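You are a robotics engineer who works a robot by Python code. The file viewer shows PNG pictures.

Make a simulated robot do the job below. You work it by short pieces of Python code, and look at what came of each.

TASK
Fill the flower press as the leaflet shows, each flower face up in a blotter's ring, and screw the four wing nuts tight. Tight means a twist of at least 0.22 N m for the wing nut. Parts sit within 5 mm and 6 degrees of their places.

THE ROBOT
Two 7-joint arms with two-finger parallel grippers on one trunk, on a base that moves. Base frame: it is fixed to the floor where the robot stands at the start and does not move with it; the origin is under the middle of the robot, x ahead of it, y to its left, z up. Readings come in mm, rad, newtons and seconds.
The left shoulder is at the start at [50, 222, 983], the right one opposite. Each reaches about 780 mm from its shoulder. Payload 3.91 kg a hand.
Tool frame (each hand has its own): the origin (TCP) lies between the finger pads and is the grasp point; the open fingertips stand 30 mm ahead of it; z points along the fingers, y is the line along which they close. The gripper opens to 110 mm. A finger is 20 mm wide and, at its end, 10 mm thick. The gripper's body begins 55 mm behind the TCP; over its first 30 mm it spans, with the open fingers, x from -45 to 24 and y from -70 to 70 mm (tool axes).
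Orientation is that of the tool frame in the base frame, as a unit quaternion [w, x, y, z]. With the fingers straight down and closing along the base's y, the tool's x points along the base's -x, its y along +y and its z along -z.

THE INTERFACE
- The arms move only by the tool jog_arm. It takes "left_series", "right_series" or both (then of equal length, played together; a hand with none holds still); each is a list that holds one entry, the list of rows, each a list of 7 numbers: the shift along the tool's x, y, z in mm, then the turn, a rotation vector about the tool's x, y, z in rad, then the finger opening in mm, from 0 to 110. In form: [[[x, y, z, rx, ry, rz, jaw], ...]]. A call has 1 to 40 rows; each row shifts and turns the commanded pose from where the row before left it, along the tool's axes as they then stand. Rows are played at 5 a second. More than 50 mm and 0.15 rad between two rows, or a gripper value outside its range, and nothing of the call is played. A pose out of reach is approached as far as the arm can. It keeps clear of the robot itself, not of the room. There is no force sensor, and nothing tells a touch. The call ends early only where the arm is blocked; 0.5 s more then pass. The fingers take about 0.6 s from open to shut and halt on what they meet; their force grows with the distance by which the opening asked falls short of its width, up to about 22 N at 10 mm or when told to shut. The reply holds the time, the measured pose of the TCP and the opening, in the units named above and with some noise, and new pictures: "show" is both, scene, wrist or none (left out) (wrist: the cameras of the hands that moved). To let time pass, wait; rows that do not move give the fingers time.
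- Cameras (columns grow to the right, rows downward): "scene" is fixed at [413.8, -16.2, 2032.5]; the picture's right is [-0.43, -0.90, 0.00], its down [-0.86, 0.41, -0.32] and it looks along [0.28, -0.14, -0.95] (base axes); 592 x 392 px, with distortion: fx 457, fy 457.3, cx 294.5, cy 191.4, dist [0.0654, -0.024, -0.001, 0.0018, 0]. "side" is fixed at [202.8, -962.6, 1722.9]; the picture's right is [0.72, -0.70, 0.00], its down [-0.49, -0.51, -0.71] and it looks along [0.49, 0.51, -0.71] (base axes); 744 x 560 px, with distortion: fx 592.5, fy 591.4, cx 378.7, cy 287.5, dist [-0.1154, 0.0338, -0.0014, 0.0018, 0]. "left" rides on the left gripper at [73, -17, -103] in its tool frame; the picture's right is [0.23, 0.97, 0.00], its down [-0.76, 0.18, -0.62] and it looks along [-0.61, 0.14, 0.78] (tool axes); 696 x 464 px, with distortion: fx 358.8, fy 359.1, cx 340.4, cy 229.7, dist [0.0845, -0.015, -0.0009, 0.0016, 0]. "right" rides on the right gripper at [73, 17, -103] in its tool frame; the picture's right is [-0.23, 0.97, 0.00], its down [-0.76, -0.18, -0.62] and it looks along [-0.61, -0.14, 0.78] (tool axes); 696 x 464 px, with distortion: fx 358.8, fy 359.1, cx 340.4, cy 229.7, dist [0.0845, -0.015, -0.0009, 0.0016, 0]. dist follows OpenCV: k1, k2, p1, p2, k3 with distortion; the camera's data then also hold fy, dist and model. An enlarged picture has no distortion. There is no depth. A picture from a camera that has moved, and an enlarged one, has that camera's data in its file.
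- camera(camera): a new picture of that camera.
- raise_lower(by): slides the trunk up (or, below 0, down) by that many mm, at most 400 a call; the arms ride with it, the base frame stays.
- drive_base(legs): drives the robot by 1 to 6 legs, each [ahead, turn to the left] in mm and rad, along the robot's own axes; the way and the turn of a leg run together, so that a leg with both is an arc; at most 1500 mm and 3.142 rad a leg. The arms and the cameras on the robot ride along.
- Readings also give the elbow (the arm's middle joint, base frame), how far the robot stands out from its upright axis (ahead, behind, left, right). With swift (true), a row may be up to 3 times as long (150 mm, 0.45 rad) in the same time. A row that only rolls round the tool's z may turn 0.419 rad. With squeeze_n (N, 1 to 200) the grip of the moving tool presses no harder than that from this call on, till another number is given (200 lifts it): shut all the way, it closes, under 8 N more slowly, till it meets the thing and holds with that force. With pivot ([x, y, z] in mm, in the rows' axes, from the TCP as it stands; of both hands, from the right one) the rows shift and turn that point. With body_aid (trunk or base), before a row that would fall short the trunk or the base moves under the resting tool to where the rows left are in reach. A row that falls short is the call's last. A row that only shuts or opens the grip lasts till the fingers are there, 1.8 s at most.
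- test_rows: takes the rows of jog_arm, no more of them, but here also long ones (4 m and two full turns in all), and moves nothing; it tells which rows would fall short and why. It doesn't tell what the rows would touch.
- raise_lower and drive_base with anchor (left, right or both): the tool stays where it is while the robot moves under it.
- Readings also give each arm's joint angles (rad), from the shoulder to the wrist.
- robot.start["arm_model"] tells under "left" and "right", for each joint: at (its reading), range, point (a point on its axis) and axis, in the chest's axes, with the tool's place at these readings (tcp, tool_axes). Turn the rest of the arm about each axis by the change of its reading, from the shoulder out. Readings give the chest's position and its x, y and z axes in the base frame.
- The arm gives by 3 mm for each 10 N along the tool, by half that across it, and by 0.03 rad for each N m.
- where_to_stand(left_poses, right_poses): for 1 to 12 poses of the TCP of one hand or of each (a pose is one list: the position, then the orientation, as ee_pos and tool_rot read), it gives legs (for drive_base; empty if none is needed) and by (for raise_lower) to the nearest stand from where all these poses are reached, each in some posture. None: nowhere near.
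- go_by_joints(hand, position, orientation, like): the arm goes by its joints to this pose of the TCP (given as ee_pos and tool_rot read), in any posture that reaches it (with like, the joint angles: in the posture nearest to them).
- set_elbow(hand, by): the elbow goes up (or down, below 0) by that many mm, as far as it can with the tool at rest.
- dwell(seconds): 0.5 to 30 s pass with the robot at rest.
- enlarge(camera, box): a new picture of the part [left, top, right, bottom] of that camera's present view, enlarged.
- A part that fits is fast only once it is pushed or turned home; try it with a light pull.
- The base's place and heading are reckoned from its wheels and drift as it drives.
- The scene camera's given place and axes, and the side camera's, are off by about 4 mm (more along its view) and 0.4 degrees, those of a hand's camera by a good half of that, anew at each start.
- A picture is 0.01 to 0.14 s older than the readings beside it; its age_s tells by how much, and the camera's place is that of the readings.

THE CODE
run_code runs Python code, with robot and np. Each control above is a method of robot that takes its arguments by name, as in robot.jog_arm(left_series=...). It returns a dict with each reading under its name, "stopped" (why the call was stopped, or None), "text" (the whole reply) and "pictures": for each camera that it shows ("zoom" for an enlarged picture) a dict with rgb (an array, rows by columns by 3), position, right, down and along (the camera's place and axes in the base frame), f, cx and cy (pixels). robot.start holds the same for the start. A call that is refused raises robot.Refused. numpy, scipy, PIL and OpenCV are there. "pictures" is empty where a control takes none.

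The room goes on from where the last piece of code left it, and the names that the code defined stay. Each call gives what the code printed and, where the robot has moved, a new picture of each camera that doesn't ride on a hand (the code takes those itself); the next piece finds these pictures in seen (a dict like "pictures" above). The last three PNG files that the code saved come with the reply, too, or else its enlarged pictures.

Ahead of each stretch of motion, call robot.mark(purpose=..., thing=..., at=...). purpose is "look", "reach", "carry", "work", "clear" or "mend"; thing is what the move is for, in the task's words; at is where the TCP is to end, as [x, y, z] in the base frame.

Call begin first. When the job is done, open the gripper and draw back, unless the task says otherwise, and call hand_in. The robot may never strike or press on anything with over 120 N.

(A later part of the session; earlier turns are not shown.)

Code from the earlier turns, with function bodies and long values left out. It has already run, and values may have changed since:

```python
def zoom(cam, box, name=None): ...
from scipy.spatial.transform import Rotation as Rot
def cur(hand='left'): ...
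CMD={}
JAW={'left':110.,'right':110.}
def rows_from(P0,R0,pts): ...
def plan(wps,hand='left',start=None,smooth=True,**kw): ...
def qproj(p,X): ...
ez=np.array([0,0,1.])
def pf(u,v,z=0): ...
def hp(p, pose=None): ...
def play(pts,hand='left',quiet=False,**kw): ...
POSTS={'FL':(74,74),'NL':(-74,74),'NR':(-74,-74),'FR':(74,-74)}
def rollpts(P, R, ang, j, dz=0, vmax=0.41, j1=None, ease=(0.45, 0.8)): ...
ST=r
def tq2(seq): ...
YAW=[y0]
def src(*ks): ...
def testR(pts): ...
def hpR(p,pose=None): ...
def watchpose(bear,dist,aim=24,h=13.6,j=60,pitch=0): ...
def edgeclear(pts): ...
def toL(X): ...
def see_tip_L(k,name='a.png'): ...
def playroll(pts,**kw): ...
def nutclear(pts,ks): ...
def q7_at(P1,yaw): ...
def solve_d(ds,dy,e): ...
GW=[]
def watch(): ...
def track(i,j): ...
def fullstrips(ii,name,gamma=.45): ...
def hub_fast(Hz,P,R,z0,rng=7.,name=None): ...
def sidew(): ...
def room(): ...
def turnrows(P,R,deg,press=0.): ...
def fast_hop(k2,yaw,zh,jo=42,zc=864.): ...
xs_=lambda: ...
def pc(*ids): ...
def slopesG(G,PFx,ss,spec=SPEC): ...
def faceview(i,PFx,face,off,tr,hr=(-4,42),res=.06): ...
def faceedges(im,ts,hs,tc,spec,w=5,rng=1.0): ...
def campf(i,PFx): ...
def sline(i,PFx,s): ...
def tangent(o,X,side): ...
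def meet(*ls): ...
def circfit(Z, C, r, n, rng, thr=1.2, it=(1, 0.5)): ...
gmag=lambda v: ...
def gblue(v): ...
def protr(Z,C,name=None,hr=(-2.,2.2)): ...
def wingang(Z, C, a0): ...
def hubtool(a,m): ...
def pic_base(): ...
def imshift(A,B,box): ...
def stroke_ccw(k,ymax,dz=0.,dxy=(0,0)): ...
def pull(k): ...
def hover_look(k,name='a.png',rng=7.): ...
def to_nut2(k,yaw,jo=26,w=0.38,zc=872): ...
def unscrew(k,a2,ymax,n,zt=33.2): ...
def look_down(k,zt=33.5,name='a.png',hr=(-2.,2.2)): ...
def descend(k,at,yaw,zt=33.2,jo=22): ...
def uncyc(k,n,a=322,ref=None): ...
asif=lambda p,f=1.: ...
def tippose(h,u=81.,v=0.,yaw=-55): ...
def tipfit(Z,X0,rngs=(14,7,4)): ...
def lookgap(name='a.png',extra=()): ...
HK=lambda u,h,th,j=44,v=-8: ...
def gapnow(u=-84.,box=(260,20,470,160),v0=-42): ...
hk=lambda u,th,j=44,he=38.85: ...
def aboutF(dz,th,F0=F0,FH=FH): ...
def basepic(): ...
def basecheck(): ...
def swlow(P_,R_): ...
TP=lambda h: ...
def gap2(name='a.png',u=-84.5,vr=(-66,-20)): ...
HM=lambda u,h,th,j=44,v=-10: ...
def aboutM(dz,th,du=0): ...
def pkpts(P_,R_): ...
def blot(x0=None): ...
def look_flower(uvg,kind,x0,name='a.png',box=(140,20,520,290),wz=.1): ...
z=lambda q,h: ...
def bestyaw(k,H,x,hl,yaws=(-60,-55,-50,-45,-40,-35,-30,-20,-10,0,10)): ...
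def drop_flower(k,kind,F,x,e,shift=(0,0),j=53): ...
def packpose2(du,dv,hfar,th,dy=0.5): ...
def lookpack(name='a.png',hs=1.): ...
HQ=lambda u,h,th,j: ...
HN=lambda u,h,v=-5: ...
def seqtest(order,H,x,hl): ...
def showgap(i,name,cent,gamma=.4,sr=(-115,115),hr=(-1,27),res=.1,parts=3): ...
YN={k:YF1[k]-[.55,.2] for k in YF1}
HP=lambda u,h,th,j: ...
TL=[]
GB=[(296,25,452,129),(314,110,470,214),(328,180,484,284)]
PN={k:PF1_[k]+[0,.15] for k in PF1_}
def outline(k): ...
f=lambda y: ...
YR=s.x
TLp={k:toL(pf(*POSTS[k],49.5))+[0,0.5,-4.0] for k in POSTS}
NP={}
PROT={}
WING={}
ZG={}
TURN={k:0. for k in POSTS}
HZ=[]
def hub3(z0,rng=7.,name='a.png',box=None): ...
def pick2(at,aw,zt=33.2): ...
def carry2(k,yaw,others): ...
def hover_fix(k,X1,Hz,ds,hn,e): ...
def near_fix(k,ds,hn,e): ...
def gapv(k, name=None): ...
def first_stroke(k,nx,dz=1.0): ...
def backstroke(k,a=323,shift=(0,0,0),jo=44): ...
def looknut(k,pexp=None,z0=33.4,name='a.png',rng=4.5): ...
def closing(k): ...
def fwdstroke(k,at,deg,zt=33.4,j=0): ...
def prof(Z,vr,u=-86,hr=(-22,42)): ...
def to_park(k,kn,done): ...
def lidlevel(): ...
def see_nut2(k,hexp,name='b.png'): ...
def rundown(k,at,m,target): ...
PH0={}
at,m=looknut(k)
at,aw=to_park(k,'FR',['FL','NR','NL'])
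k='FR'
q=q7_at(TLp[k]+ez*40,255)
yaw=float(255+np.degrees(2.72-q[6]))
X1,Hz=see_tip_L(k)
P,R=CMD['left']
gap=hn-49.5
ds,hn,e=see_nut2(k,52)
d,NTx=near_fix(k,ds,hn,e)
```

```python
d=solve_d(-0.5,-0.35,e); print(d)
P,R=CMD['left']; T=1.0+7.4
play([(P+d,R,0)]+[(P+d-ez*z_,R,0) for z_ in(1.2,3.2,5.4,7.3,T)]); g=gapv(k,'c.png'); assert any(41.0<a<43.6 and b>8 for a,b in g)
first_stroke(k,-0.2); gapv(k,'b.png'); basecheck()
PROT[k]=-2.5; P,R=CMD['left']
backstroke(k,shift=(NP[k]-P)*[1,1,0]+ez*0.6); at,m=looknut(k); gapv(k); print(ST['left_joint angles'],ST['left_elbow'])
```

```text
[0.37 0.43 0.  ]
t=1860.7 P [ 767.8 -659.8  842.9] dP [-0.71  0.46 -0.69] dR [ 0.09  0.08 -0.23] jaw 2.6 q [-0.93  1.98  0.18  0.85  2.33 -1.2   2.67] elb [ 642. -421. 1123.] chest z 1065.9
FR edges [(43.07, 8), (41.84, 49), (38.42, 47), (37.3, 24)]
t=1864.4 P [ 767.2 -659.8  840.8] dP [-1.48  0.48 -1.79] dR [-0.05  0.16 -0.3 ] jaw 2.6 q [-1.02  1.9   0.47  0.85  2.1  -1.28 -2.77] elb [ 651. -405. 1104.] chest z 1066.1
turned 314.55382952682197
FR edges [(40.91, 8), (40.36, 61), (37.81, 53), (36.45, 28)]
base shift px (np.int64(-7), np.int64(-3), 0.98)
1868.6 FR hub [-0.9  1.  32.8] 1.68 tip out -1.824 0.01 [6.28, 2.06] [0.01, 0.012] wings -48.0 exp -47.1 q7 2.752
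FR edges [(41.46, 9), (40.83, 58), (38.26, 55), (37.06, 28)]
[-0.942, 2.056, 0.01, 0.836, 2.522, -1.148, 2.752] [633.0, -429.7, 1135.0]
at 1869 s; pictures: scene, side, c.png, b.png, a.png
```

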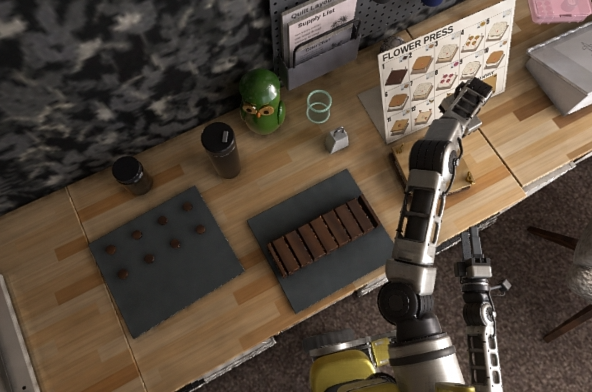

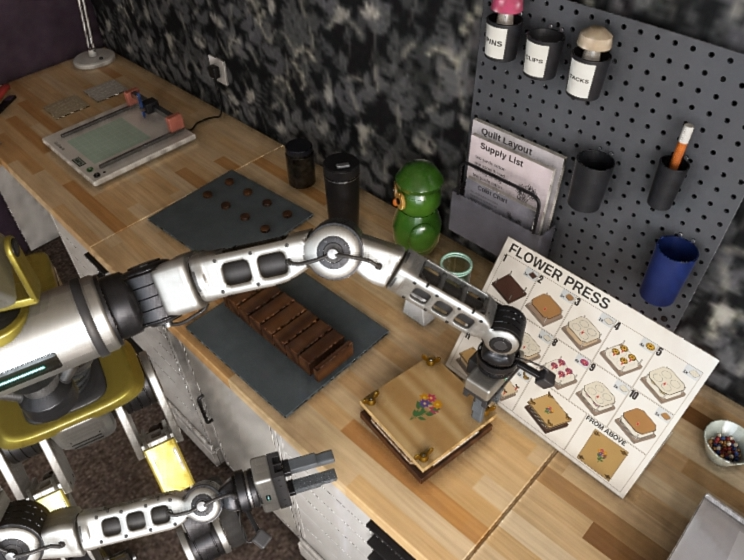

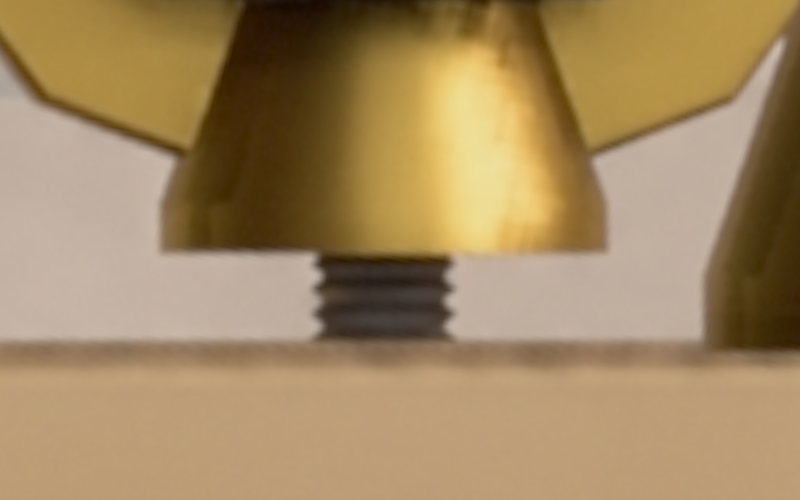

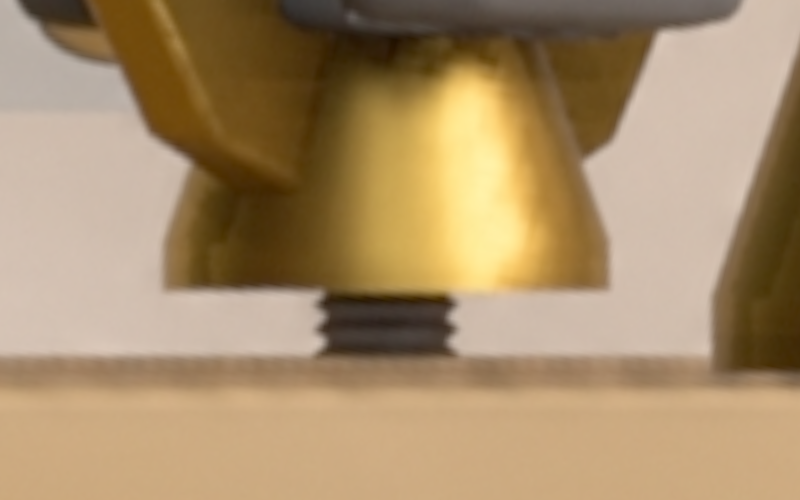

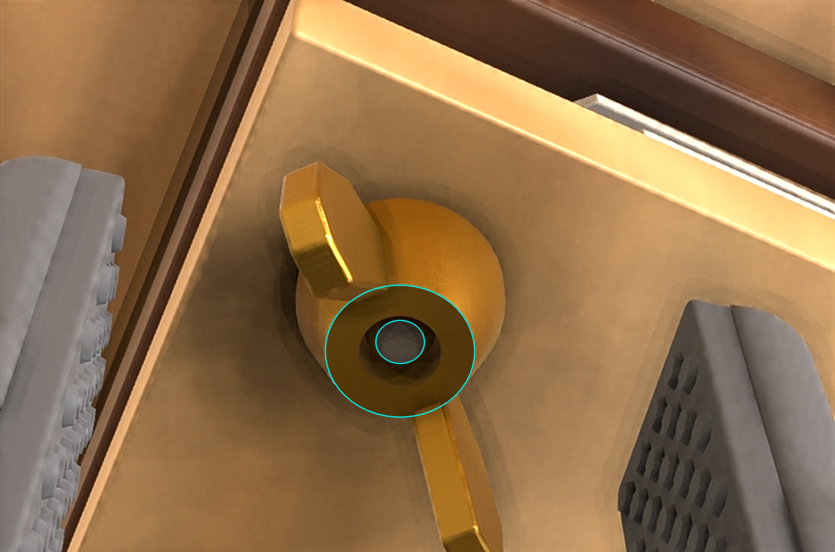

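```python
robot.mark(purpose='mend',thing='wing nut',at=[float(v) for v in CMD['left'][0]-ez*2.3])
h=rundown('FR',at,m,0.46); print(h); gapv('FR','b.png'); print(PROT,WING,YAW,ST['left_joint angles'])
for kk in ('NL','NR','FL'): gapv(kk)
print(lidlevel())
```

```text
1872.8 FR turned 36 + 320 tip out -0.83 opening 2.7 dP [ 0.7 -1.9 -0.9] q7 -2.71
1877.0 FR hub [-0.4 -0.1 32.1] 1.86 tip out -0.819 0.003 [6.31, 2.07] [0.011, 0.012] wings -44.8 exp -44.5 q7 2.81
FR edges [(41.11, 5), (39.94, 50), (38.34, 50), (37.14, 25)]
   1881.3 FR turned 37 + 323 tip out 0.18 opening 2.5 dP [-0.7 -1.6 -2.3] q7 -2.714
1883.9 FR hub [-1.1 -1.  33.4] 2.1 tip out 0.254 0.009 [6.25, 2.06] [0.011, 0.01] wings -46.7 exp -44.5 q7 -0.237
FR edges [(39.58, 6), (38.82, 47), (38.28, 50), (37.06, 24)]
   1885.4 FR turned 34 + 40 tip out 0.46 opening 2.3 dP [-0.  -1.7 -3.1] q7 -0.93
[-2.697760637574506, -2.683077098259294, -2.6092838416841317]
FR edges [(39.58, 9), (38.85, 46), (38.44, 51), (37.29, 26)]
{'FL': 0.2, 'NR': 0.4199999999999998, 'NL': 0.395, 'FR': 0.46} {'FL': -57.08019610835544, 'NR': -16.472128599390857, 'NL': -6.400195607369511, 'FR': 59.169624250055634} [59.169624250055634] [-0.972, 1.936, 0.323, 0.85, 2.199, -1.232, -0.93]
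NL edges [(45.03, 3), (43.08, 2), (39.94, 8), (38.77, 47)]
NR edges [(40.34, 7), (39.86, 12), (39.45, 12), (38.55, 48)]
FL edges [(39.49, 7), (38.91, 14), (38.5, 19), (37.37, 17)]
{'NL': (26.44, [-0.03, -0.12]), 'NR': (26.63, [0.51, -0.39])}
at 1886 s; pictures: scene, side, a.png, b.png
```

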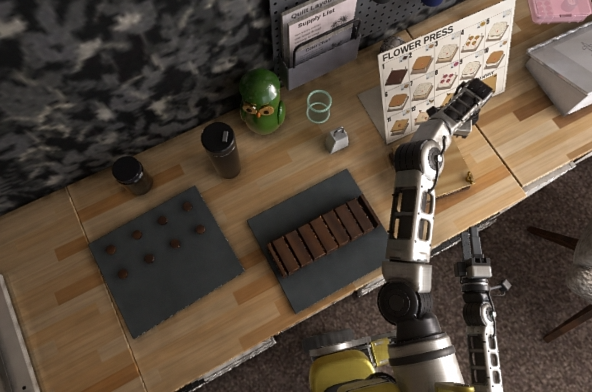

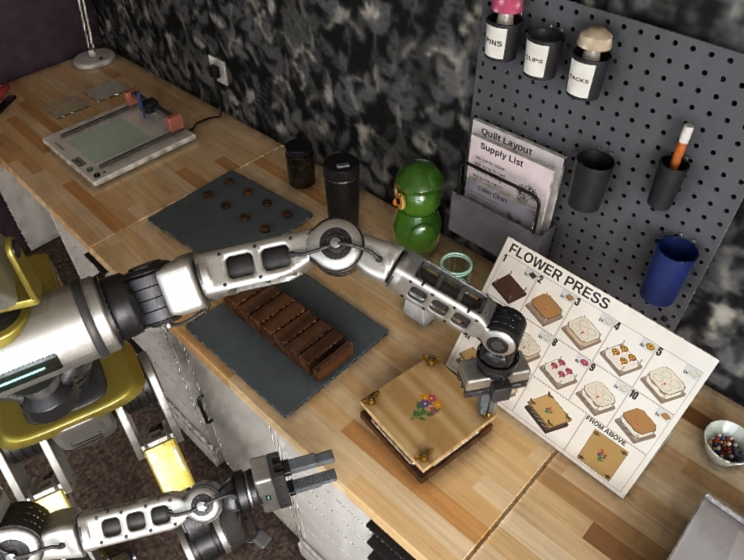

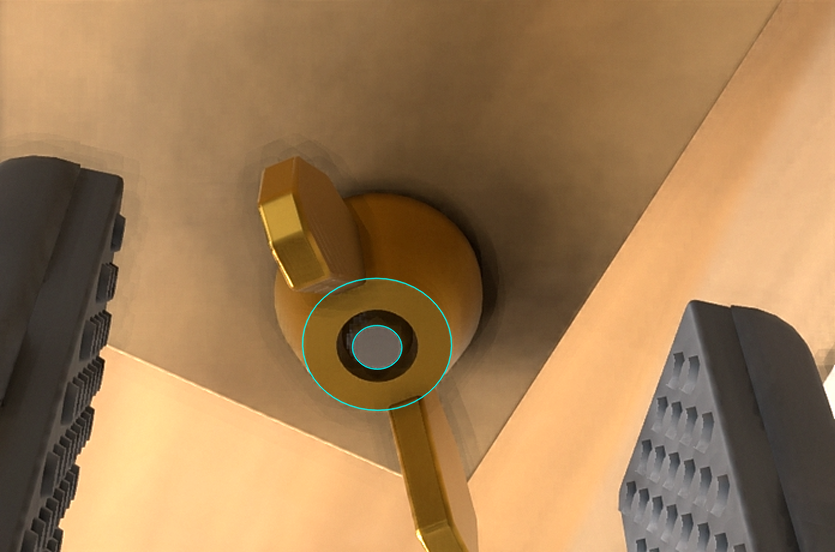

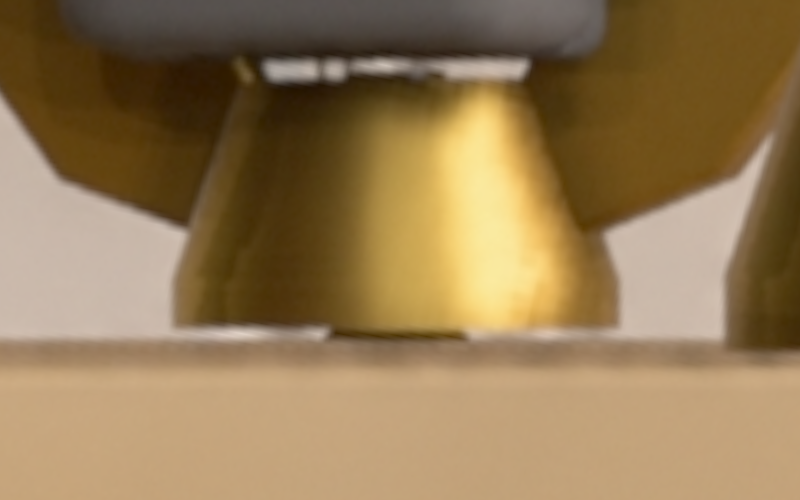

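```python
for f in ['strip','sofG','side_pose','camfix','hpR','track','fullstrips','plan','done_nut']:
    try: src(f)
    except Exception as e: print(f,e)
print(CMD['right'][0],JAW, GB, YR)
W=watchpose(7.3,362,24,14,56); print(W[0],W[1].round(2)); print(CMD['right'][1].round(2))
```

```text
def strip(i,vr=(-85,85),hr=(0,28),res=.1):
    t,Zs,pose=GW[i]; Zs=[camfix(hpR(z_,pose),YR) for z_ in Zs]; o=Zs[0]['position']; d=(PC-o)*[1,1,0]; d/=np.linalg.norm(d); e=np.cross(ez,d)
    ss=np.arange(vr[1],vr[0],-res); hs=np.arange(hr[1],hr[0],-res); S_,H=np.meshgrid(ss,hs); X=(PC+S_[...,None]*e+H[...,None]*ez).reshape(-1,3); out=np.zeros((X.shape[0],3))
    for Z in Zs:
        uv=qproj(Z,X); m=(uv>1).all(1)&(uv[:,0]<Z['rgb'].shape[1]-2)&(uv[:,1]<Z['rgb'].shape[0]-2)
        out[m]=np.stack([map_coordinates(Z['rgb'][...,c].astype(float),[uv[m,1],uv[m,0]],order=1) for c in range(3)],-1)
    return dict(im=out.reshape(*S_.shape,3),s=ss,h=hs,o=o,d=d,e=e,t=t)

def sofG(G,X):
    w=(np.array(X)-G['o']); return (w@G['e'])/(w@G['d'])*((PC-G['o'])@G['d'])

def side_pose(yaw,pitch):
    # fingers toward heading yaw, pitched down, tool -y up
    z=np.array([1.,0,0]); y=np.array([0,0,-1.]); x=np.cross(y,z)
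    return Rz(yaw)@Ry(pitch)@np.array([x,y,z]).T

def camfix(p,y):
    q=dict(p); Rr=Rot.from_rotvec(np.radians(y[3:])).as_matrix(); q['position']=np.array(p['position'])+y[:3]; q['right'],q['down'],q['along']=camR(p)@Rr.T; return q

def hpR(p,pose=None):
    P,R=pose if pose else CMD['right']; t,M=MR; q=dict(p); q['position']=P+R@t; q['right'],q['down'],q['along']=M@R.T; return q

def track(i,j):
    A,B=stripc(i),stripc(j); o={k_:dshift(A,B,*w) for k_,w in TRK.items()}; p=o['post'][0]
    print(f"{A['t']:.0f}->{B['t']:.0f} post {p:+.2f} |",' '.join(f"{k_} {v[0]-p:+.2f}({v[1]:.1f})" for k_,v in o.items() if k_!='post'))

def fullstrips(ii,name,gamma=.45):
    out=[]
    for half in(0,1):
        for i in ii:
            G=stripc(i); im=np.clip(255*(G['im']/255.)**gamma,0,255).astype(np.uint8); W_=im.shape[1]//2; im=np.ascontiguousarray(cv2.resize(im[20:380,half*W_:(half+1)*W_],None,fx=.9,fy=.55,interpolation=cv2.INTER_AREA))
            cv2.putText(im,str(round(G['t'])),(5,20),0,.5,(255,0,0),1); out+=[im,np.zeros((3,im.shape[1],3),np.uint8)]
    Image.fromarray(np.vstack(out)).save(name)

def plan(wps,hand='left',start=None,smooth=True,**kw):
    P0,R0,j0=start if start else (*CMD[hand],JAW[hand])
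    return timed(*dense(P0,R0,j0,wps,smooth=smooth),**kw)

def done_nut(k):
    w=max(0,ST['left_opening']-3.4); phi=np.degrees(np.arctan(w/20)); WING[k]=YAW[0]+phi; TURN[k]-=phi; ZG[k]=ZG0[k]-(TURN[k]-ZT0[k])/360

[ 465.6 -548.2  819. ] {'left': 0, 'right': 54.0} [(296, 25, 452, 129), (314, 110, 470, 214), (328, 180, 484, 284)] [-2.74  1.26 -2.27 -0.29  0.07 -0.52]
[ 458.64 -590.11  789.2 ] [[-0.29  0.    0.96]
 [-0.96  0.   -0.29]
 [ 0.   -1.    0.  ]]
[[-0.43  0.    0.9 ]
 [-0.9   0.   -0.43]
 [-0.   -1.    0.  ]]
at 1886 s; pictures: none, as the robot has not moved
```

```python
pts=plan([W],hand='right',v=20,acc=10); print(len(pts),testR(pts),edgeclear(pts))
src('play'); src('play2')
print([ (round(g[0]),g[2][0].round(1).tolist()) for g in GW[-6:]])
```

```text
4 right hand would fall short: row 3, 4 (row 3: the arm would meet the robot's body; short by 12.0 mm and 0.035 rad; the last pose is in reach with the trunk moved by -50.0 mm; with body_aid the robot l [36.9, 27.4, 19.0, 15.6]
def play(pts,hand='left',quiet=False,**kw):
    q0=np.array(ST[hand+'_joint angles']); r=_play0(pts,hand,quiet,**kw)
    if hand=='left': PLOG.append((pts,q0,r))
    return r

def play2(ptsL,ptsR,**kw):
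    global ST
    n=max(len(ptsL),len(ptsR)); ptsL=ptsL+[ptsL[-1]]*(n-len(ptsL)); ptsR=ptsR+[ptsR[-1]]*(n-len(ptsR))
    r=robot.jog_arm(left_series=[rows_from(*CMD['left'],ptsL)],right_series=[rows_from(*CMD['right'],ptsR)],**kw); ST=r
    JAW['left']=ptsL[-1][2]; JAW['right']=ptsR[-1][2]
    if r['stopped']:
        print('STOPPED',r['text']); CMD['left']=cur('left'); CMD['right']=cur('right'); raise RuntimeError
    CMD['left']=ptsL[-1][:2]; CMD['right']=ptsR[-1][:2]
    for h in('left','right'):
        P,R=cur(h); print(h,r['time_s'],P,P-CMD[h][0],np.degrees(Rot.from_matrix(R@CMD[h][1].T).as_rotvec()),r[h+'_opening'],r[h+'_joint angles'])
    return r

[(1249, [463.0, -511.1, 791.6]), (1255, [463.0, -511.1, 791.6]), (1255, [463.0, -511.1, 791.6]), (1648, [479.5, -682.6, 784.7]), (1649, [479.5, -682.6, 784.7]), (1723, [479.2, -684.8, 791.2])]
at 1886 s; pictures: scene, side
```

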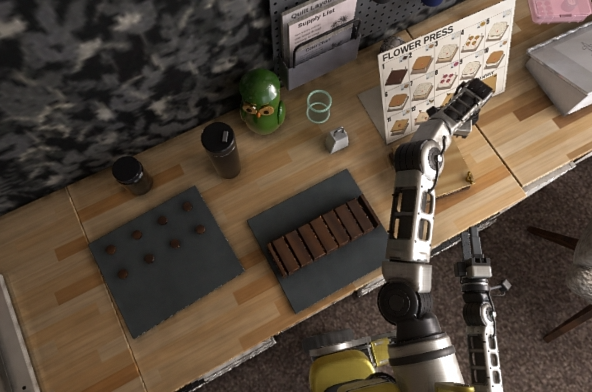

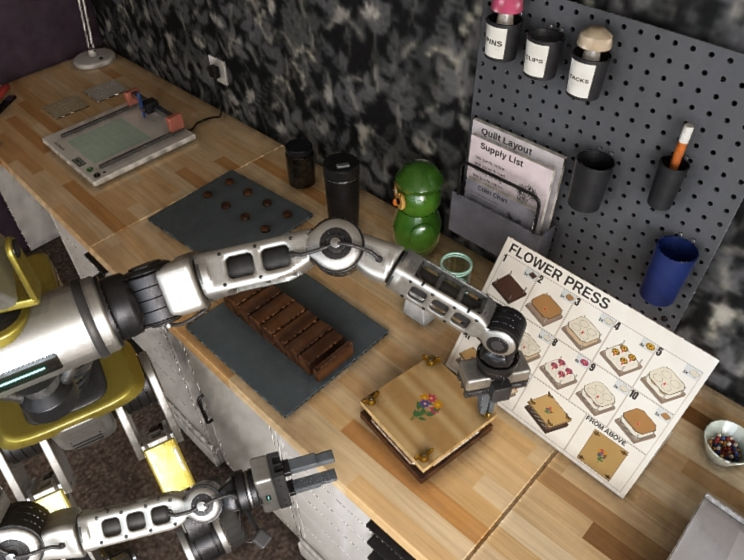

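```python
print(ST['right_joint angles'])
for bear,dist,aim,pitch in [(7.3,362,24,8),(7.3,362,30,0),(7.3,362,34,0),(7.3,362,30,6),(7.3,350,24,0),(7.3,350,32,0),(7.3,362,18,0),(7.3,362,18,8),(7.3,340,28,0),(7.3,350,38,0),(7.3,362,40,0)]:
    W=watchpose(bear,dist,aim,14,56,pitch); pts=plan([W],hand='right',v=20,acc=10); print((bear,dist,aim,pitch),W[0].round(0),testR(pts)[:130],min(edgeclear(pts)))
```

```text
[0.572, -0.307, -1.349, 1.138, -0.449, 0.016, -0.63]
(7.3, 362, 24, 8) [ 460. -590.  775.] right hand would fall short: row 4, 5 (row 4: the arm would meet the robot's body; short by 15.0 mm and 0.052 rad; the last pose i 13.1
(7.3, 362, 30, 0) [ 462. -603.  789.] right hand would fall short: row 3, 4, 5 (row 3: the arm would meet the robot's body; short by 9.0 mm and 0.0 rad; the last pose i 13.9
(7.3, 362, 34, 0) [ 464. -611.  789.] right hand would fall short: row 3, 4, 5 (row 3: the arm would meet the robot's body; short by 14.0 mm and 0.0 rad; the last pose  13.4
(7.3, 362, 30, 6) [ 463. -603.  778.] right hand would fall short: row 3, 4, 5 (row 3: the arm would meet the robot's body; short by 9.0 mm and 0.017 rad; the last pose 10.2
(7.3, 350, 24, 0) [ 471. -589.  789.] right hand would fall short: row 3, 4 (row 3: the arm would meet the robot's body; short by 16.0 mm and 0.052 rad; the last pose i 11.2
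(7.3, 350, 32, 0) [ 475. -606.  789.] right hand would fall short: row 3, 4, 5 (row 3: the arm would meet the robot's body; short by 18.0 mm and 0.0 rad; the last pose  11.2
(7.3, 362, 18, 0) [ 454. -578.  789.] right hand would fall short: row 3, 4 (row 3: the arm would meet the robot's body; short by 4.0 mm and 0.017 rad; the last pose is 18.9
(7.3, 362, 18, 8) [ 455. -578.  775.] right hand would fall short: row 4 (row 4: the arm would meet the robot's body; short by 9.0 mm and 0.052 rad; the last pose is in 16.1
(7.3, 340, 28, 0) [ 483. -596.  789.] right hand would fall short: row 3, 4, 5 (row 3: the arm would meet the robot's body; short by 16.0 mm and 0.017 rad; the last pos 8.6
(7.3, 350, 38, 0) [ 477. -619.  789.] right hand would fall short: row 2, 3, 4, 5 (row 2: the arm would meet the robot's body; short by 4.0 mm and 0.0 rad; the last pos 11.2
(7.3, 362, 40, 0) [ 465. -625.  789.] right hand would fall short: row 3, 4, 5, 6 (row 3: the arm would meet the robot's body; short by 10.0 mm and 0.017 rad; the last  13.6
at 1886 s; pictures: scene, side
```

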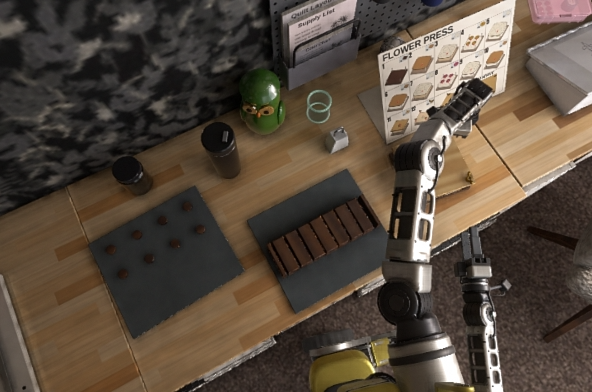

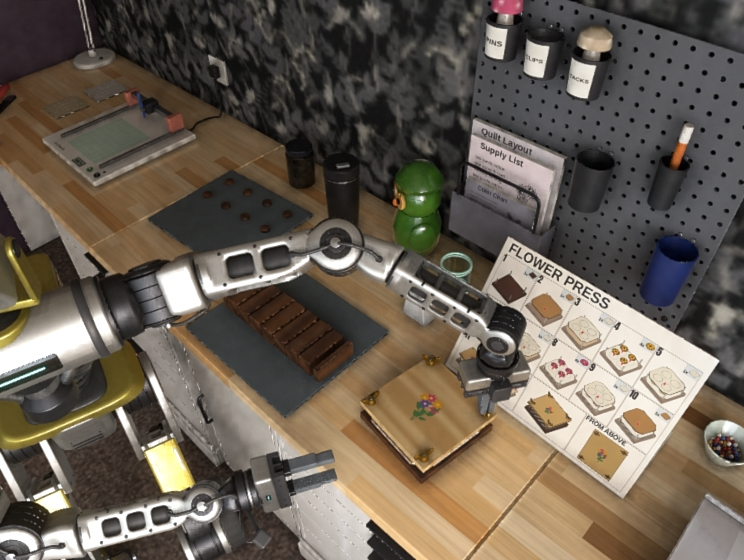

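```python
for bear,dist,aim,pitch in [(7.3,362,12,0),(7.3,372,14,0),(7.3,372,18,-5),(7.3,362,24,-6),(7.3,380,18,0),(5,362,16,0),(-18.7,362,24,0),(-18.7,362,18,0),(-18.7,362,12,0),(-16,362,22,0)]:
    W=watchpose(bear,dist,aim,14,56,pitch); pts=plan([W],hand='right',v=20,acc=10); print((bear,dist,aim,pitch),W[0].round(0),testR(pts)[:130],min(edgeclear(pts)))
print(ST['text'][:1500])
```

```text
(7.3, 362, 12, 0) [ 448. -566.  789.] right hand would fall short: row 4 (row 4: the arm would meet the robot's body; short by 6.0 mm and 0.052 rad; the last pose is in 23.9
(7.3, 372, 14, 0) [ 440. -571.  789.] every row is in reach 29.2
(7.3, 372, 18, -5) [ 442. -579.  798.] right hand would fall short: row 4 (row 4: the arm would meet the robot's body; short by 5.0 mm and 0.035 rad; the last pose is in 32.9
(7.3, 362, 24, -6) [ 456. -589.  800.] right hand would fall short: row 3, 4 (row 3: the arm would meet the robot's body; short by 11.0 mm and 0.035 rad; the last pose i 26.9
(7.3, 380, 18, 0) [ 436. -580.  789.] every row is in reach 31.8
(5, 362, 16, 0) [ 452. -564.  789.] every row is in reach 19.3
(-18.7, 362, 24, 0) [ 480. -485.  789.] every row is in reach 8.2
(-18.7, 362, 18, 0) [ 481. -471.  789.] every row is in reach 8.2
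(-18.7, 362, 12, 0) [ 481. -458.  789.] every row is in reach 8.2
(-16, 362, 22, 0) [ 476. -491.  789.] every row is in reach 8.8
time_s: 1885.4
left_ee_pos: [767.1, -661.8, 840.8]
left_tool_rot: [0.0, 0.871, 0.491, 0.001]
left_opening: 2.3
left_joint angles: [-0.972, 1.936, 0.323, 0.85, 2.199, -1.232, -0.93]
left_elbow: [647.3, -409.0, 1114.8]
right_ee_pos: [465.8, -548.1, 819.1]
right_tool_rot: [-0.378, 0.377, -0.596, 0.599]
right_opening: 54.4
right_joint angles: [0.572, -0.307, -1.349, 1.138, -0.449, 0.016, -0.63]
right_elbow: [41.3, -329.6, 836.8]
left joints allow a turn about the tool's z of: [2.094, -4.014]
trunk travel left (down, up): [-311.0, 172.0]
robot x, y, heading: [193.6, -154.2, -1.78]
stands out: [420.0, 293.0, 728.0, 293.0]
chest position: [193.5, -155.8, 1068.0]
chest axes: [[-0.212, -0.9773, 0.0001], [0.9773, -0.212, -0.0002], [0.0003, 0.0, 1.0]]
at 1886 s; pictures: scene, side
```

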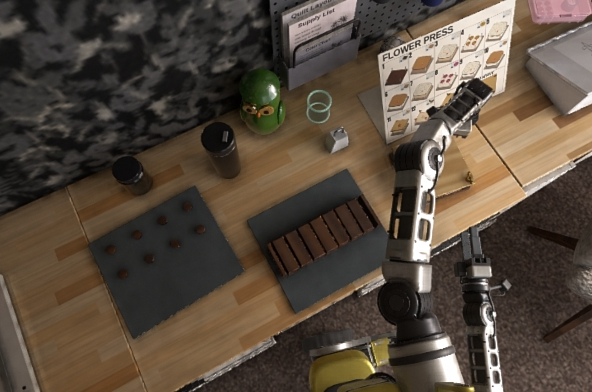

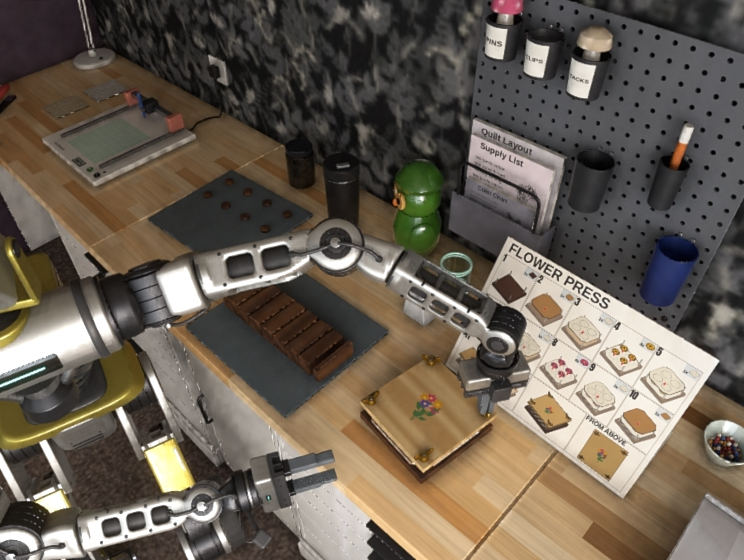

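```python
for bear,dist,aim,pitch in [(7.3,385,21,0),(7.3,390,23,0),(7.3,400,24,0),(6,378,21,0),(6,385,23,0),(5,372,22,0),(7.3,380,20,0)]:
    W=watchpose(bear,dist,aim,14,56,pitch); pts=plan([W],hand='right',v=20,acc=10); print((bear,dist,aim,pitch),W[0].round(0),testR(pts)[:130],min(edgeclear(pts)))
    Zq=hpR(dict(f=358.8,cx=340.4,cy=229.7),W[:2]); 
    print('   ',{k_:qproj(Zq,pf(a,b,14)[None])[0].round().tolist() for k_,(a,b) in POSTS.items()})
print(POSTS,YN,PN)
```

```text
(7.3, 385, 21, 0) [ 434. -587.  789.] every row is in reach 32.4
    {'FL': [379.0, 157.0], 'NL': [389.0, 210.0], 'NR': [357.0, 36.0], 'FR': [356.0, 30.0]}
(7.3, 390, 23, 0) [ 430. -592.  789.] every row is in reach 34.1
    {'FL': [381.0, 169.0], 'NL': [391.0, 221.0], 'NR': [360.0, 53.0], 'FR': [359.0, 46.0]}
(7.3, 400, 24, 0) [ 421. -595.  789.] every row is in reach 36.2
    {'FL': [382.0, 175.0], 'NL': [391.0, 225.0], 'NR': [362.0, 63.0], 'FR': [361.0, 56.0]}
(6, 378, 21, 0) [ 441. -580.  789.] every row is in reach 29.0
    {'FL': [380.0, 159.0], 'NL': [389.0, 211.0], 'NR': [356.0, 31.0], 'FR': [356.0, 30.0]}
(6, 385, 23, 0) [ 435. -585.  789.] every row is in reach 32.2
    {'FL': [382.0, 171.0], 'NL': [391.0, 222.0], 'NR': [360.0, 49.0], 'FR': [359.0, 47.0]}
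(5, 372, 22, 0) [ 447. -577.  789.] every row is in reach 24.2
    {'FL': [381.0, 168.0], 'NL': [390.0, 219.0], 'NR': [357.0, 35.0], 'FR': [358.0, 38.0]}
(7.3, 380, 20, 0) [ 438. -584.  789.] every row is in reach 31.1
    {'FL': [378.0, 151.0], 'NL': [388.0, 205.0], 'NR': [356.0, 27.0], 'FR': [354.0, 21.0]}
{'FL': (74, 74), 'NL': (-74, 74), 'NR': (-74, -74), 'FR': (74, -74)} {'FL': array([36.11, 34.66]), 'FR': array([ 35.45, -35.93]), 'NR': array([-33.58, -34.64]), 'NL': array([-32.45,  35.87])} {'FL': array([35.59, 34.6 ]), 'FR': array([ 33.9 , -36.01]), 'NR': array([-35.63, -34.85]), 'NL': array([-35.33,  35.65])}
at 1886 s; pictures: scene, side
```

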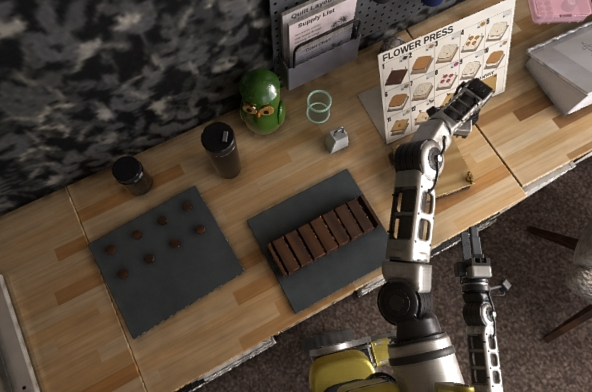

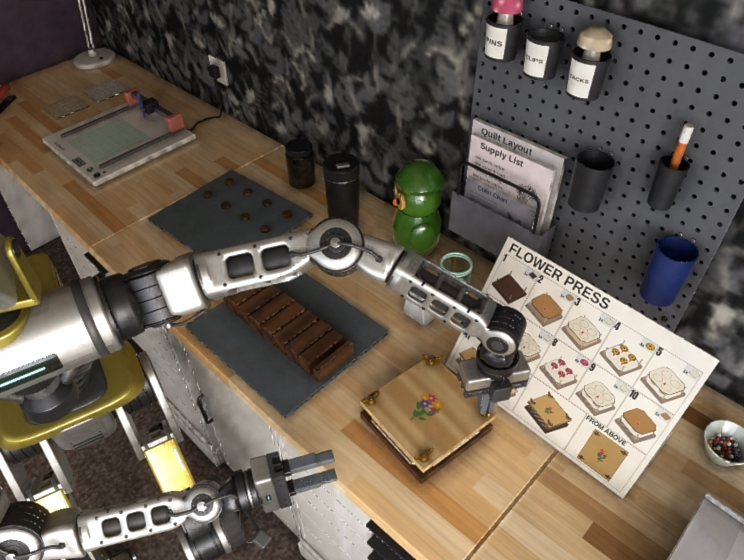

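```python
W=watchpose(7.3,390,23,15,56,0); pts=plan([W],hand='right',v=20,acc=10); assert 'every' in testR(pts)
robot.mark(purpose='look',thing='flowers in the press',at=[float(v) for v in W[0]])
play(pts,hand='right')
GB=[(300,5,450,105),(308,85,458,185),(318,165,468,265)]; SC={}
cent={**{'y'+k_:(YN[k_],(11.5,4)) for k_ in YN},**{'p'+k_:(PN[k_],(23.5,15.7)) for k_ in PN}}
i0=watch(); G=showgap(i0,'a.png',cent)
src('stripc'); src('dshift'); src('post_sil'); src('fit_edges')
```

```text
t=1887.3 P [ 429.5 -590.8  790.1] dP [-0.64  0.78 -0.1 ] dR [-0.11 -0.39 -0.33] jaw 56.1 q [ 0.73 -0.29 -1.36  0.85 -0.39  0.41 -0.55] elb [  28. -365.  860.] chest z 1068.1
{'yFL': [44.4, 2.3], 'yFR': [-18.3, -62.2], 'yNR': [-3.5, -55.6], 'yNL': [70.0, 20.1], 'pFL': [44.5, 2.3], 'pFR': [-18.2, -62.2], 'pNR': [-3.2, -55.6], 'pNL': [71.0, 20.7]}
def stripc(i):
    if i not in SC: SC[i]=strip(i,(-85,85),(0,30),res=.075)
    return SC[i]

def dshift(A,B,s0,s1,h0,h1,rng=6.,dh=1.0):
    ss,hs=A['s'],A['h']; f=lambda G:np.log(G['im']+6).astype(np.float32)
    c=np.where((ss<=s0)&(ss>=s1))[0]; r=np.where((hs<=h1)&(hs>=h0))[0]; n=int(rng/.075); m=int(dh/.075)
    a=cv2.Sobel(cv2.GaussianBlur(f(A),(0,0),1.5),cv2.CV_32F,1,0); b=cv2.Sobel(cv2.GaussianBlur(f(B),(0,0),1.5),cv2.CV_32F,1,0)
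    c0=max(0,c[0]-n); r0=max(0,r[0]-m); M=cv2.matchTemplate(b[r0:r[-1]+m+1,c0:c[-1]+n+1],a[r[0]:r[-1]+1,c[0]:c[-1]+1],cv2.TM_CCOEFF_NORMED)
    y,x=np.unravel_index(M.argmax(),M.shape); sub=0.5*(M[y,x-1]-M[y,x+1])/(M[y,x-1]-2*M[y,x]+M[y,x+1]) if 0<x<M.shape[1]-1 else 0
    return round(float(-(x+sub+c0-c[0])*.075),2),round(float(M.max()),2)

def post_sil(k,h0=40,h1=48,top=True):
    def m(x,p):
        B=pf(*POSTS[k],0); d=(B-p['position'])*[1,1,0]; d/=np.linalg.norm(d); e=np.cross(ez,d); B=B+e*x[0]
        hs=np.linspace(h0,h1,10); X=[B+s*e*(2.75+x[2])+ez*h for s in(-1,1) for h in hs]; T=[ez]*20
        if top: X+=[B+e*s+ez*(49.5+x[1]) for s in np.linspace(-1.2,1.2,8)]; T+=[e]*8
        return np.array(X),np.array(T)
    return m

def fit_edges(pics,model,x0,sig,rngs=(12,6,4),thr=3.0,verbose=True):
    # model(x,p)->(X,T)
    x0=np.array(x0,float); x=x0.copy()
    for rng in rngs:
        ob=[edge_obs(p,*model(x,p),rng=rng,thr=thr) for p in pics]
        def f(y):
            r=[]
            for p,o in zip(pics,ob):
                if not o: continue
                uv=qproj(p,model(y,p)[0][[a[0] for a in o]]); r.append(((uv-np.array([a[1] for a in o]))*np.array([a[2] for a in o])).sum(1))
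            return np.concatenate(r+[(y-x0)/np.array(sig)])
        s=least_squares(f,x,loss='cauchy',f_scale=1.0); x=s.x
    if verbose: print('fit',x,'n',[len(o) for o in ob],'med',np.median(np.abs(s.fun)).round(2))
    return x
at 1888 s; pictures: scene, side, a.png
```

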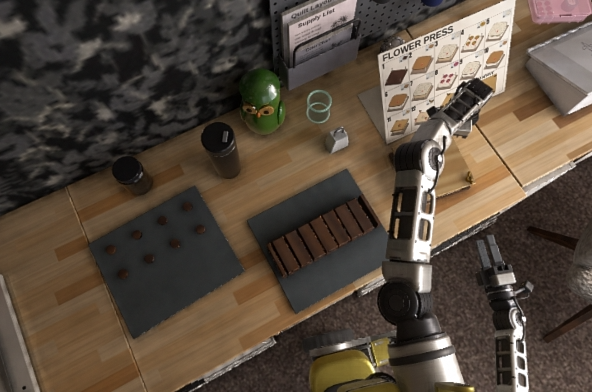

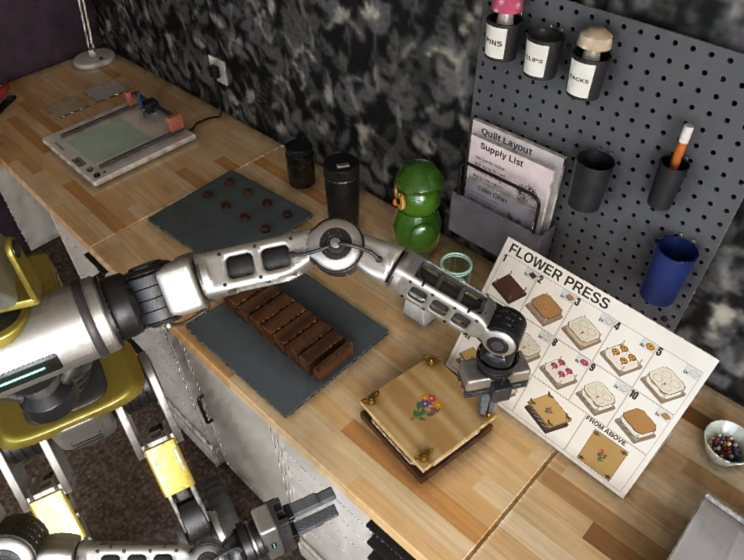

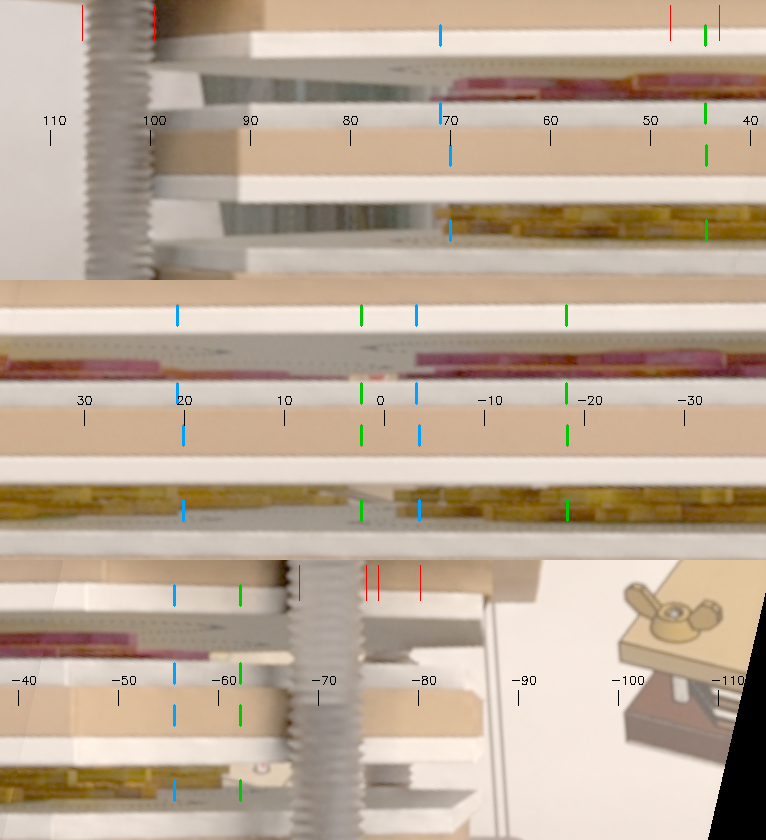

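```python
PROT['FR']=0.39
YMAX={'NL':235.,'NR':235.,'FL':266.,'FR':270.}; YMIN={'NL':-85.,'NR':-85.,'FL':-55.,'FR':-50.}
def pickyaw(k,need,spare=0.):
    # hand yaw to arrive with, so that the wings can be turned by need (+spare); nearest to the present yaw
    best=None
    for n in range(-2,3):
        ya=WING[k]+180*n; y=min(ya,YMAX[k]); pre=ya-y
        if pre>38.5 or y<YMIN[k]: continue
        lack=max(0,need+spare-(ya-YMIN[k])); c=lack*10+abs(y-YAW[0])
        if best is None or c<best[0]: best=(c,y,pre,lack)
    return best[1:]
for k2,tg in (('NL',.92),('FL',.95),('NR',1.1)):
    need=(tg-PROT[k2])*360; y,pre,lack=pickyaw(k2,need); pts=fast_hop(k2,y,ZG[k2]+15); Pg=pts[-1][0]-ez*15
    full=pts+[(Pg,pts[-1][1],42)]+rollpts(Pg,pts[-1][1],np.radians(need-pre-lack),3)
    print(k2,round(need),round(y),round(pre),round(lack),len(pts),tq2(full), nutclear(pts[3:-1],[q for q in POSTS]))
print(robot.test_rows(left_series=[rows_from(*CMD['left'],fast_hop('NL',173.,ZG['NL']+15))])['text'])
print(ST['left_joint angles'])
```

```text
NL 189 174 0 0 10 every row is in reach 7.5
FL 270 266 37 0 13 every row is in reach 10.1
NR 245 164 0 0 10 every row is in reach 10.2
every row is in reach
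[-0.976, 1.937, 0.325, 0.85, 2.201, -1.234, -0.929]
at 1888 s; pictures: scene, side
```

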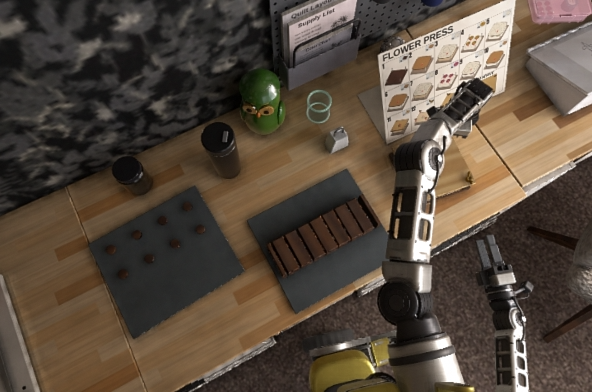

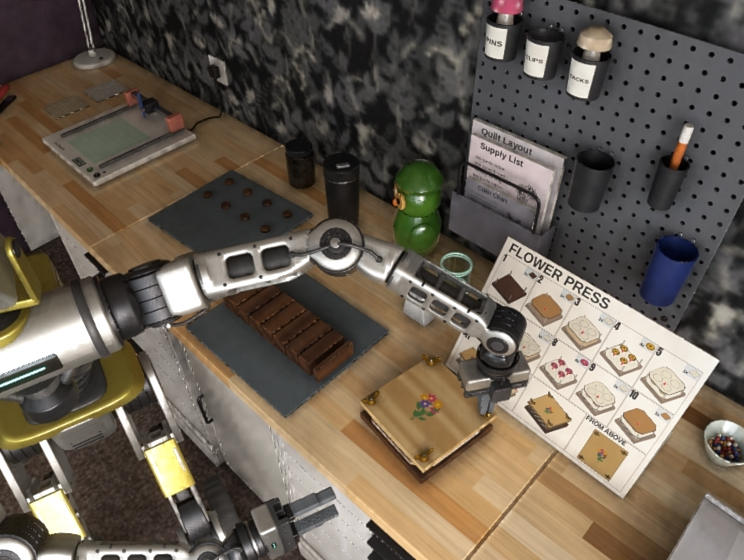

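```python
import time
for e_ in HZ[-22:]:
    t_,k_,Z_,P_,R_,z0_=e_[:6]
    if z0_<42 and e_ is not HZ[-1]: continue
    t0=time.time(); a,q1,q2=hub_fast(Z_,P_,R_,z0_,rng=6.); t1=time.time()
    C1,r1,e1=circfit(Z_,P_+R_@a,6.2,gmag,.7,it=(1,.5,.3)); at1=hubtool(R_.T@(C1-P_),{'r':[r1]}); t2=time.time()
    m_=protr(Z_,P_+R_@a,name=None); t3=time.time(); at2=hubtool(R_.T@(m_['C']-P_),m_); aw=wingang(Z_,m_['C'],e_[6]); t4=time.time()
    print(t_,k_,round(z0_,1),a.round(1),round(q1,2),at1.round(1),round(e1,3),at2.round(1),m_['h'],'times',np.round([t1-t0,t2-t1,t3-t2,t4-t3],2))
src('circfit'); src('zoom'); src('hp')
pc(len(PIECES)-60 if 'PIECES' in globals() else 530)
```

```text
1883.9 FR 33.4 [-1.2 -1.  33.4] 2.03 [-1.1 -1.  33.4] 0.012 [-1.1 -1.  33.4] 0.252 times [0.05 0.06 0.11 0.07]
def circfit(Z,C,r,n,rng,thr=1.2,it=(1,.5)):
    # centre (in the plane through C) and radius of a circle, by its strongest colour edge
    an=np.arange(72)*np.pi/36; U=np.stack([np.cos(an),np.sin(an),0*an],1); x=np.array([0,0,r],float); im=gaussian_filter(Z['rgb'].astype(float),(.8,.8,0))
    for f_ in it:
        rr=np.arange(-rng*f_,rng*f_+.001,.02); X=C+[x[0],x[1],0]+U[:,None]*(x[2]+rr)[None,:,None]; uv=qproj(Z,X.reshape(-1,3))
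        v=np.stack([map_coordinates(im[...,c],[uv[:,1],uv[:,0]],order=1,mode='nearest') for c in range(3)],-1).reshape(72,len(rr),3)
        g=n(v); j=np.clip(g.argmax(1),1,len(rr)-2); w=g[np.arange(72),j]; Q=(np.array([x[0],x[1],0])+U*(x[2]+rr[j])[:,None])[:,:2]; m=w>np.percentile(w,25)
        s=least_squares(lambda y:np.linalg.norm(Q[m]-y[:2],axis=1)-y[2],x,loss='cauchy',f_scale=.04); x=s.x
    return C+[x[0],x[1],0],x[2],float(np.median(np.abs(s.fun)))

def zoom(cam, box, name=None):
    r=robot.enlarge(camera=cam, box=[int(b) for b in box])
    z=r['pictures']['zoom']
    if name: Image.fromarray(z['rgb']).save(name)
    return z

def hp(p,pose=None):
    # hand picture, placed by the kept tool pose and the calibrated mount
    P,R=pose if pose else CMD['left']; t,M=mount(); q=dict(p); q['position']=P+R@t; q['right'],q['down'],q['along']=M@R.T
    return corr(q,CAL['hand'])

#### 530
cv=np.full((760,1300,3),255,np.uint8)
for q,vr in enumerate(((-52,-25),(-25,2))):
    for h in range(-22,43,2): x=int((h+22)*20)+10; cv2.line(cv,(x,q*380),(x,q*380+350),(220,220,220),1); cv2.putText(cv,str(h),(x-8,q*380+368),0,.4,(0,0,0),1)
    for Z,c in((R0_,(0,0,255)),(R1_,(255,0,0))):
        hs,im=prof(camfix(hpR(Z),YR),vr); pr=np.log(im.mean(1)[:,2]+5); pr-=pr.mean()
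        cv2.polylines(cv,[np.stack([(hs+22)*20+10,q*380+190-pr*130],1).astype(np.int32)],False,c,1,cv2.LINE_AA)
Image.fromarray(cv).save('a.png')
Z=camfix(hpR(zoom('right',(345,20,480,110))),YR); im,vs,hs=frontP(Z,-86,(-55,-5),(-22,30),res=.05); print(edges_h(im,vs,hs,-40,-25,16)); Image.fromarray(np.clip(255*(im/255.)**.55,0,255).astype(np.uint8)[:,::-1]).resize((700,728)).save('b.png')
at 1888 s; pictures: none, as the robot has not moved
```

```python
TRK={'post':(-64,-78,9,15),'corner':(-42,-49,7.5,14.5),'pNL':(76,48,17.2,19.3),'pNLr':(32,19,17.8,19.3),'pFL':(18,1.5,17.0,17.8),'pNR':(0,-28,17.2,19.8),'pNRr':(-44,-55,18,19.8),'pFR':(-55,-63,17.0,18),'yNL':(76,48,3.3,6.3),'yFL':(17,1.5,5,6.4),'yNR':(1,-25,3.3,6.3),'yFR':(-56,-64,4.8,6.3)}
i1=watch(); track(i0,i1); SW=[]; sidew()
VL=[]
def seek(k,z0,box,rng):
    P,R=CMD['left']; Z=hp(zoom('left',box)); a,q1,q2=hub_fast(Z,P,R,z0,rng=rng); m=protr(Z,P+R@a,name=None,hr=(PROT[k]-.9,PROT[k]+.9)); at=hubtool(R.T@(m['C']-P),m); aw=wingang(Z,m['C'],WING[k])
    HZ.append((ST['time_s'],k,Z,P,R,z0,aw,m)); print(' ',ST['time_s'],k,'yaw',round(YAW[0]),'hub',at.round(1),round(q1,2),'p',m['h'],'exp',round(PROT[k],2),'wings',round(aw,1),'exp',round(WING[k],1))
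    assert q1>1.15 and m['e'][0]<.05 and abs(at[2]-z0)<4.5
    return at,aw,m
def goto(k,need,spare=0.,zt=33.6):
    y,pre,lack=pickyaw(k,need,spare); pts=fast_hop(k,y,ZG[k]+15); s=tq2(pts); assert 'every' in s,s
    robot.mark(purpose='mend',thing='wing nut',at=[float(v) for v in pts[-1][0]-ez*15])
    play(pts,swift=True,quiet=True); YAW[0]=y
    at,aw,m=seek(k,48.4,(260,80,425,190),7.); P,R=CMD['left']; Pg=P+R@(at-[0,-.1,zt]); jo=34 if pre>15 else 28
    play([(P+(Pg-P)*[.75,.75,.42],R,42),(P+(Pg-P)*[1,1,.85],R,jo),(Pg,R,jo)],quiet=True)
    at,aw2,m=seek(k,zt,(260,100,425,210),4.); P,R=CMD['left']; NP[k]=(P+R@at)*[1,1,0]; ZG[k]=(P+R@at)[2]+33.4
    d=(aw+aw2)/2-WING[k]; VL.append((ST['time_s'],k,y,m['h'],PROT[k],d))
    if abs(d)>6: WING[k]+=d; PROT[k]-=d/360
    return at
def nip(k,at,deg,zt=33.4,press=0.):
    # shut on the wings (jaw 3: the opening tells the twist) and turn so that the nut goes on by deg in all
    P,R=CMD['left']; e_=at-[0,-.1,zt]; e_=e_*[.8,.8,1] if (np.linalg.norm(e_[:2])>1.0 or abs(e_[2])>.7) else e_*0; P1=P+R@e_; pre=closing(k); assert -15<pre<50,pre
    d=float(min(deg-pre,room()-3)); pts=([(P1,R,JAW['left'])] if e_.any() else [])+[(P1,R,3)]+(turnrows(P1,R,d,press) if d>3 else []); d=d if d>3 else 0
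    playroll(pts,quiet=True); YAW[0]-=d; TURN[k]+=d+pre; PROT[k]+=(d+pre)/360; WING[k]=YAW[0]; return tlog(k)
def tlog(k):
    r=ST; Pm,Rm=cur(); lag=np.degrees(Rot.from_matrix(Rm@CMD['left'][1].T).as_rotvec())[2]
    TL.append((r['time_s'],k,PROT[k],r['left_opening'],lag,(Pm-CMD['left'][0])[2])); print(r['time_s'],k,'p',round(PROT[k],3),'opening',r['left_opening'],'lag',round(lag,2),'dP',(Pm-CMD['left'][0]).round(1),'q7',r['left_joint angles'][6]); return r['left_opening']
def step(k,deg,press=0.):
    playroll(turnrows(*CMD['left'],deg,press),quiet=True); TURN[k]+=deg; YAW[0]-=deg; PROT[k]+=deg/360; WING[k]=YAW[0]; return tlog(k)
def fin(k):
    phi=np.degrees(np.arctan(max(0,ST['left_opening']-3.4)/20)); WING[k]=YAW[0]+phi; TURN[k]-=phi; PROT[k]-=phi/360; ZG[k]=min(ZG[k],CMD['left'][0][2]+.3)
k='FR'; robot.mark(purpose='mend',thing='wing nut',at=[float(v) for v in CMD['left'][0]])
backstroke(k,150,shift=ez*.4); at,aw,m=seek(k,33.4,(260,100,425,210),4.5); P,R=CMD['left']; NP[k]=(P+R@at)*[1,1,0]; ZG[k]=(P+R@at)[2]+33.4
op=nip(k,at,(0.90-PROT[k])*360); fin(k)
k='NL'; need=(0.92-PROT[k])*360; at=goto(k,need); i2=watch(); op=nip(k,at,need); fin(k); i3=watch(); sidew()
track(i0,i2); track(i0,i3); fullstrips([i0,i2,i3],'a.png')
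```

```text
1887->1887 post -0.31 | corner -0.08(0.9) pNL +0.21(0.8) pNLr +0.19(0.7) pFL +0.19(0.7) pNR +0.18(0.6) pNRr -0.02(0.7) pFR +0.10(0.9) yNL +0.26(0.8) yFL +0.25(0.7) yNR +0.16(0.7) yFR +0.08(0.9)
  1890.4 FR yaw 209 hub [ 0.4 -1.2 34.1] 2.0 p 0.392 exp 0.39 wings 58.0 exp 59.2
1893.0 FR p 0.9 opening 3.8 lag -0.02 dP [ 0.2 -0.2 -3.2] q7 -0.962
  1895.9 NL yaw 174 hub [ 1.2 -3.  49.4] 2.05 p 0.457 exp 0.4 wings -5.2 exp -6.4
  1896.7 NL yaw 174 hub [-0.6  0.3 32.1] 1.9 p 0.423 exp 0.4 wings -4.7 exp -6.4
1899.7 NL p 0.92 opening 4.3 lag -0.23 dP [ 0.3  0.5 -4.4] q7 -1.597
1887->1897 post -0.13 | corner -0.22(0.8) pNL +0.04(0.7) pNLr +0.01(0.7) pFL +0.05(0.7) pNR -0.04(0.7) pNRr -0.18(0.6) pFR +0.07(0.9) yNL +0.10(0.7) yFL +0.17(0.8) yNR +0.11(0.7) yFR +0.04(0.8)
1887->1900 post -0.31 | corner -0.57(0.9) pNL -0.19(0.6) pNLr -0.23(0.6) pFL +0.08(0.8) pNR -0.28(0.6) pNRr -0.31(0.7) pFR +0.08(0.9) yNL +0.13(0.7) yFL +0.23(0.5) yNR +0.02(0.6) yFR +0.11(0.9)
at 1900 s; pictures: scene, side, a.png
```

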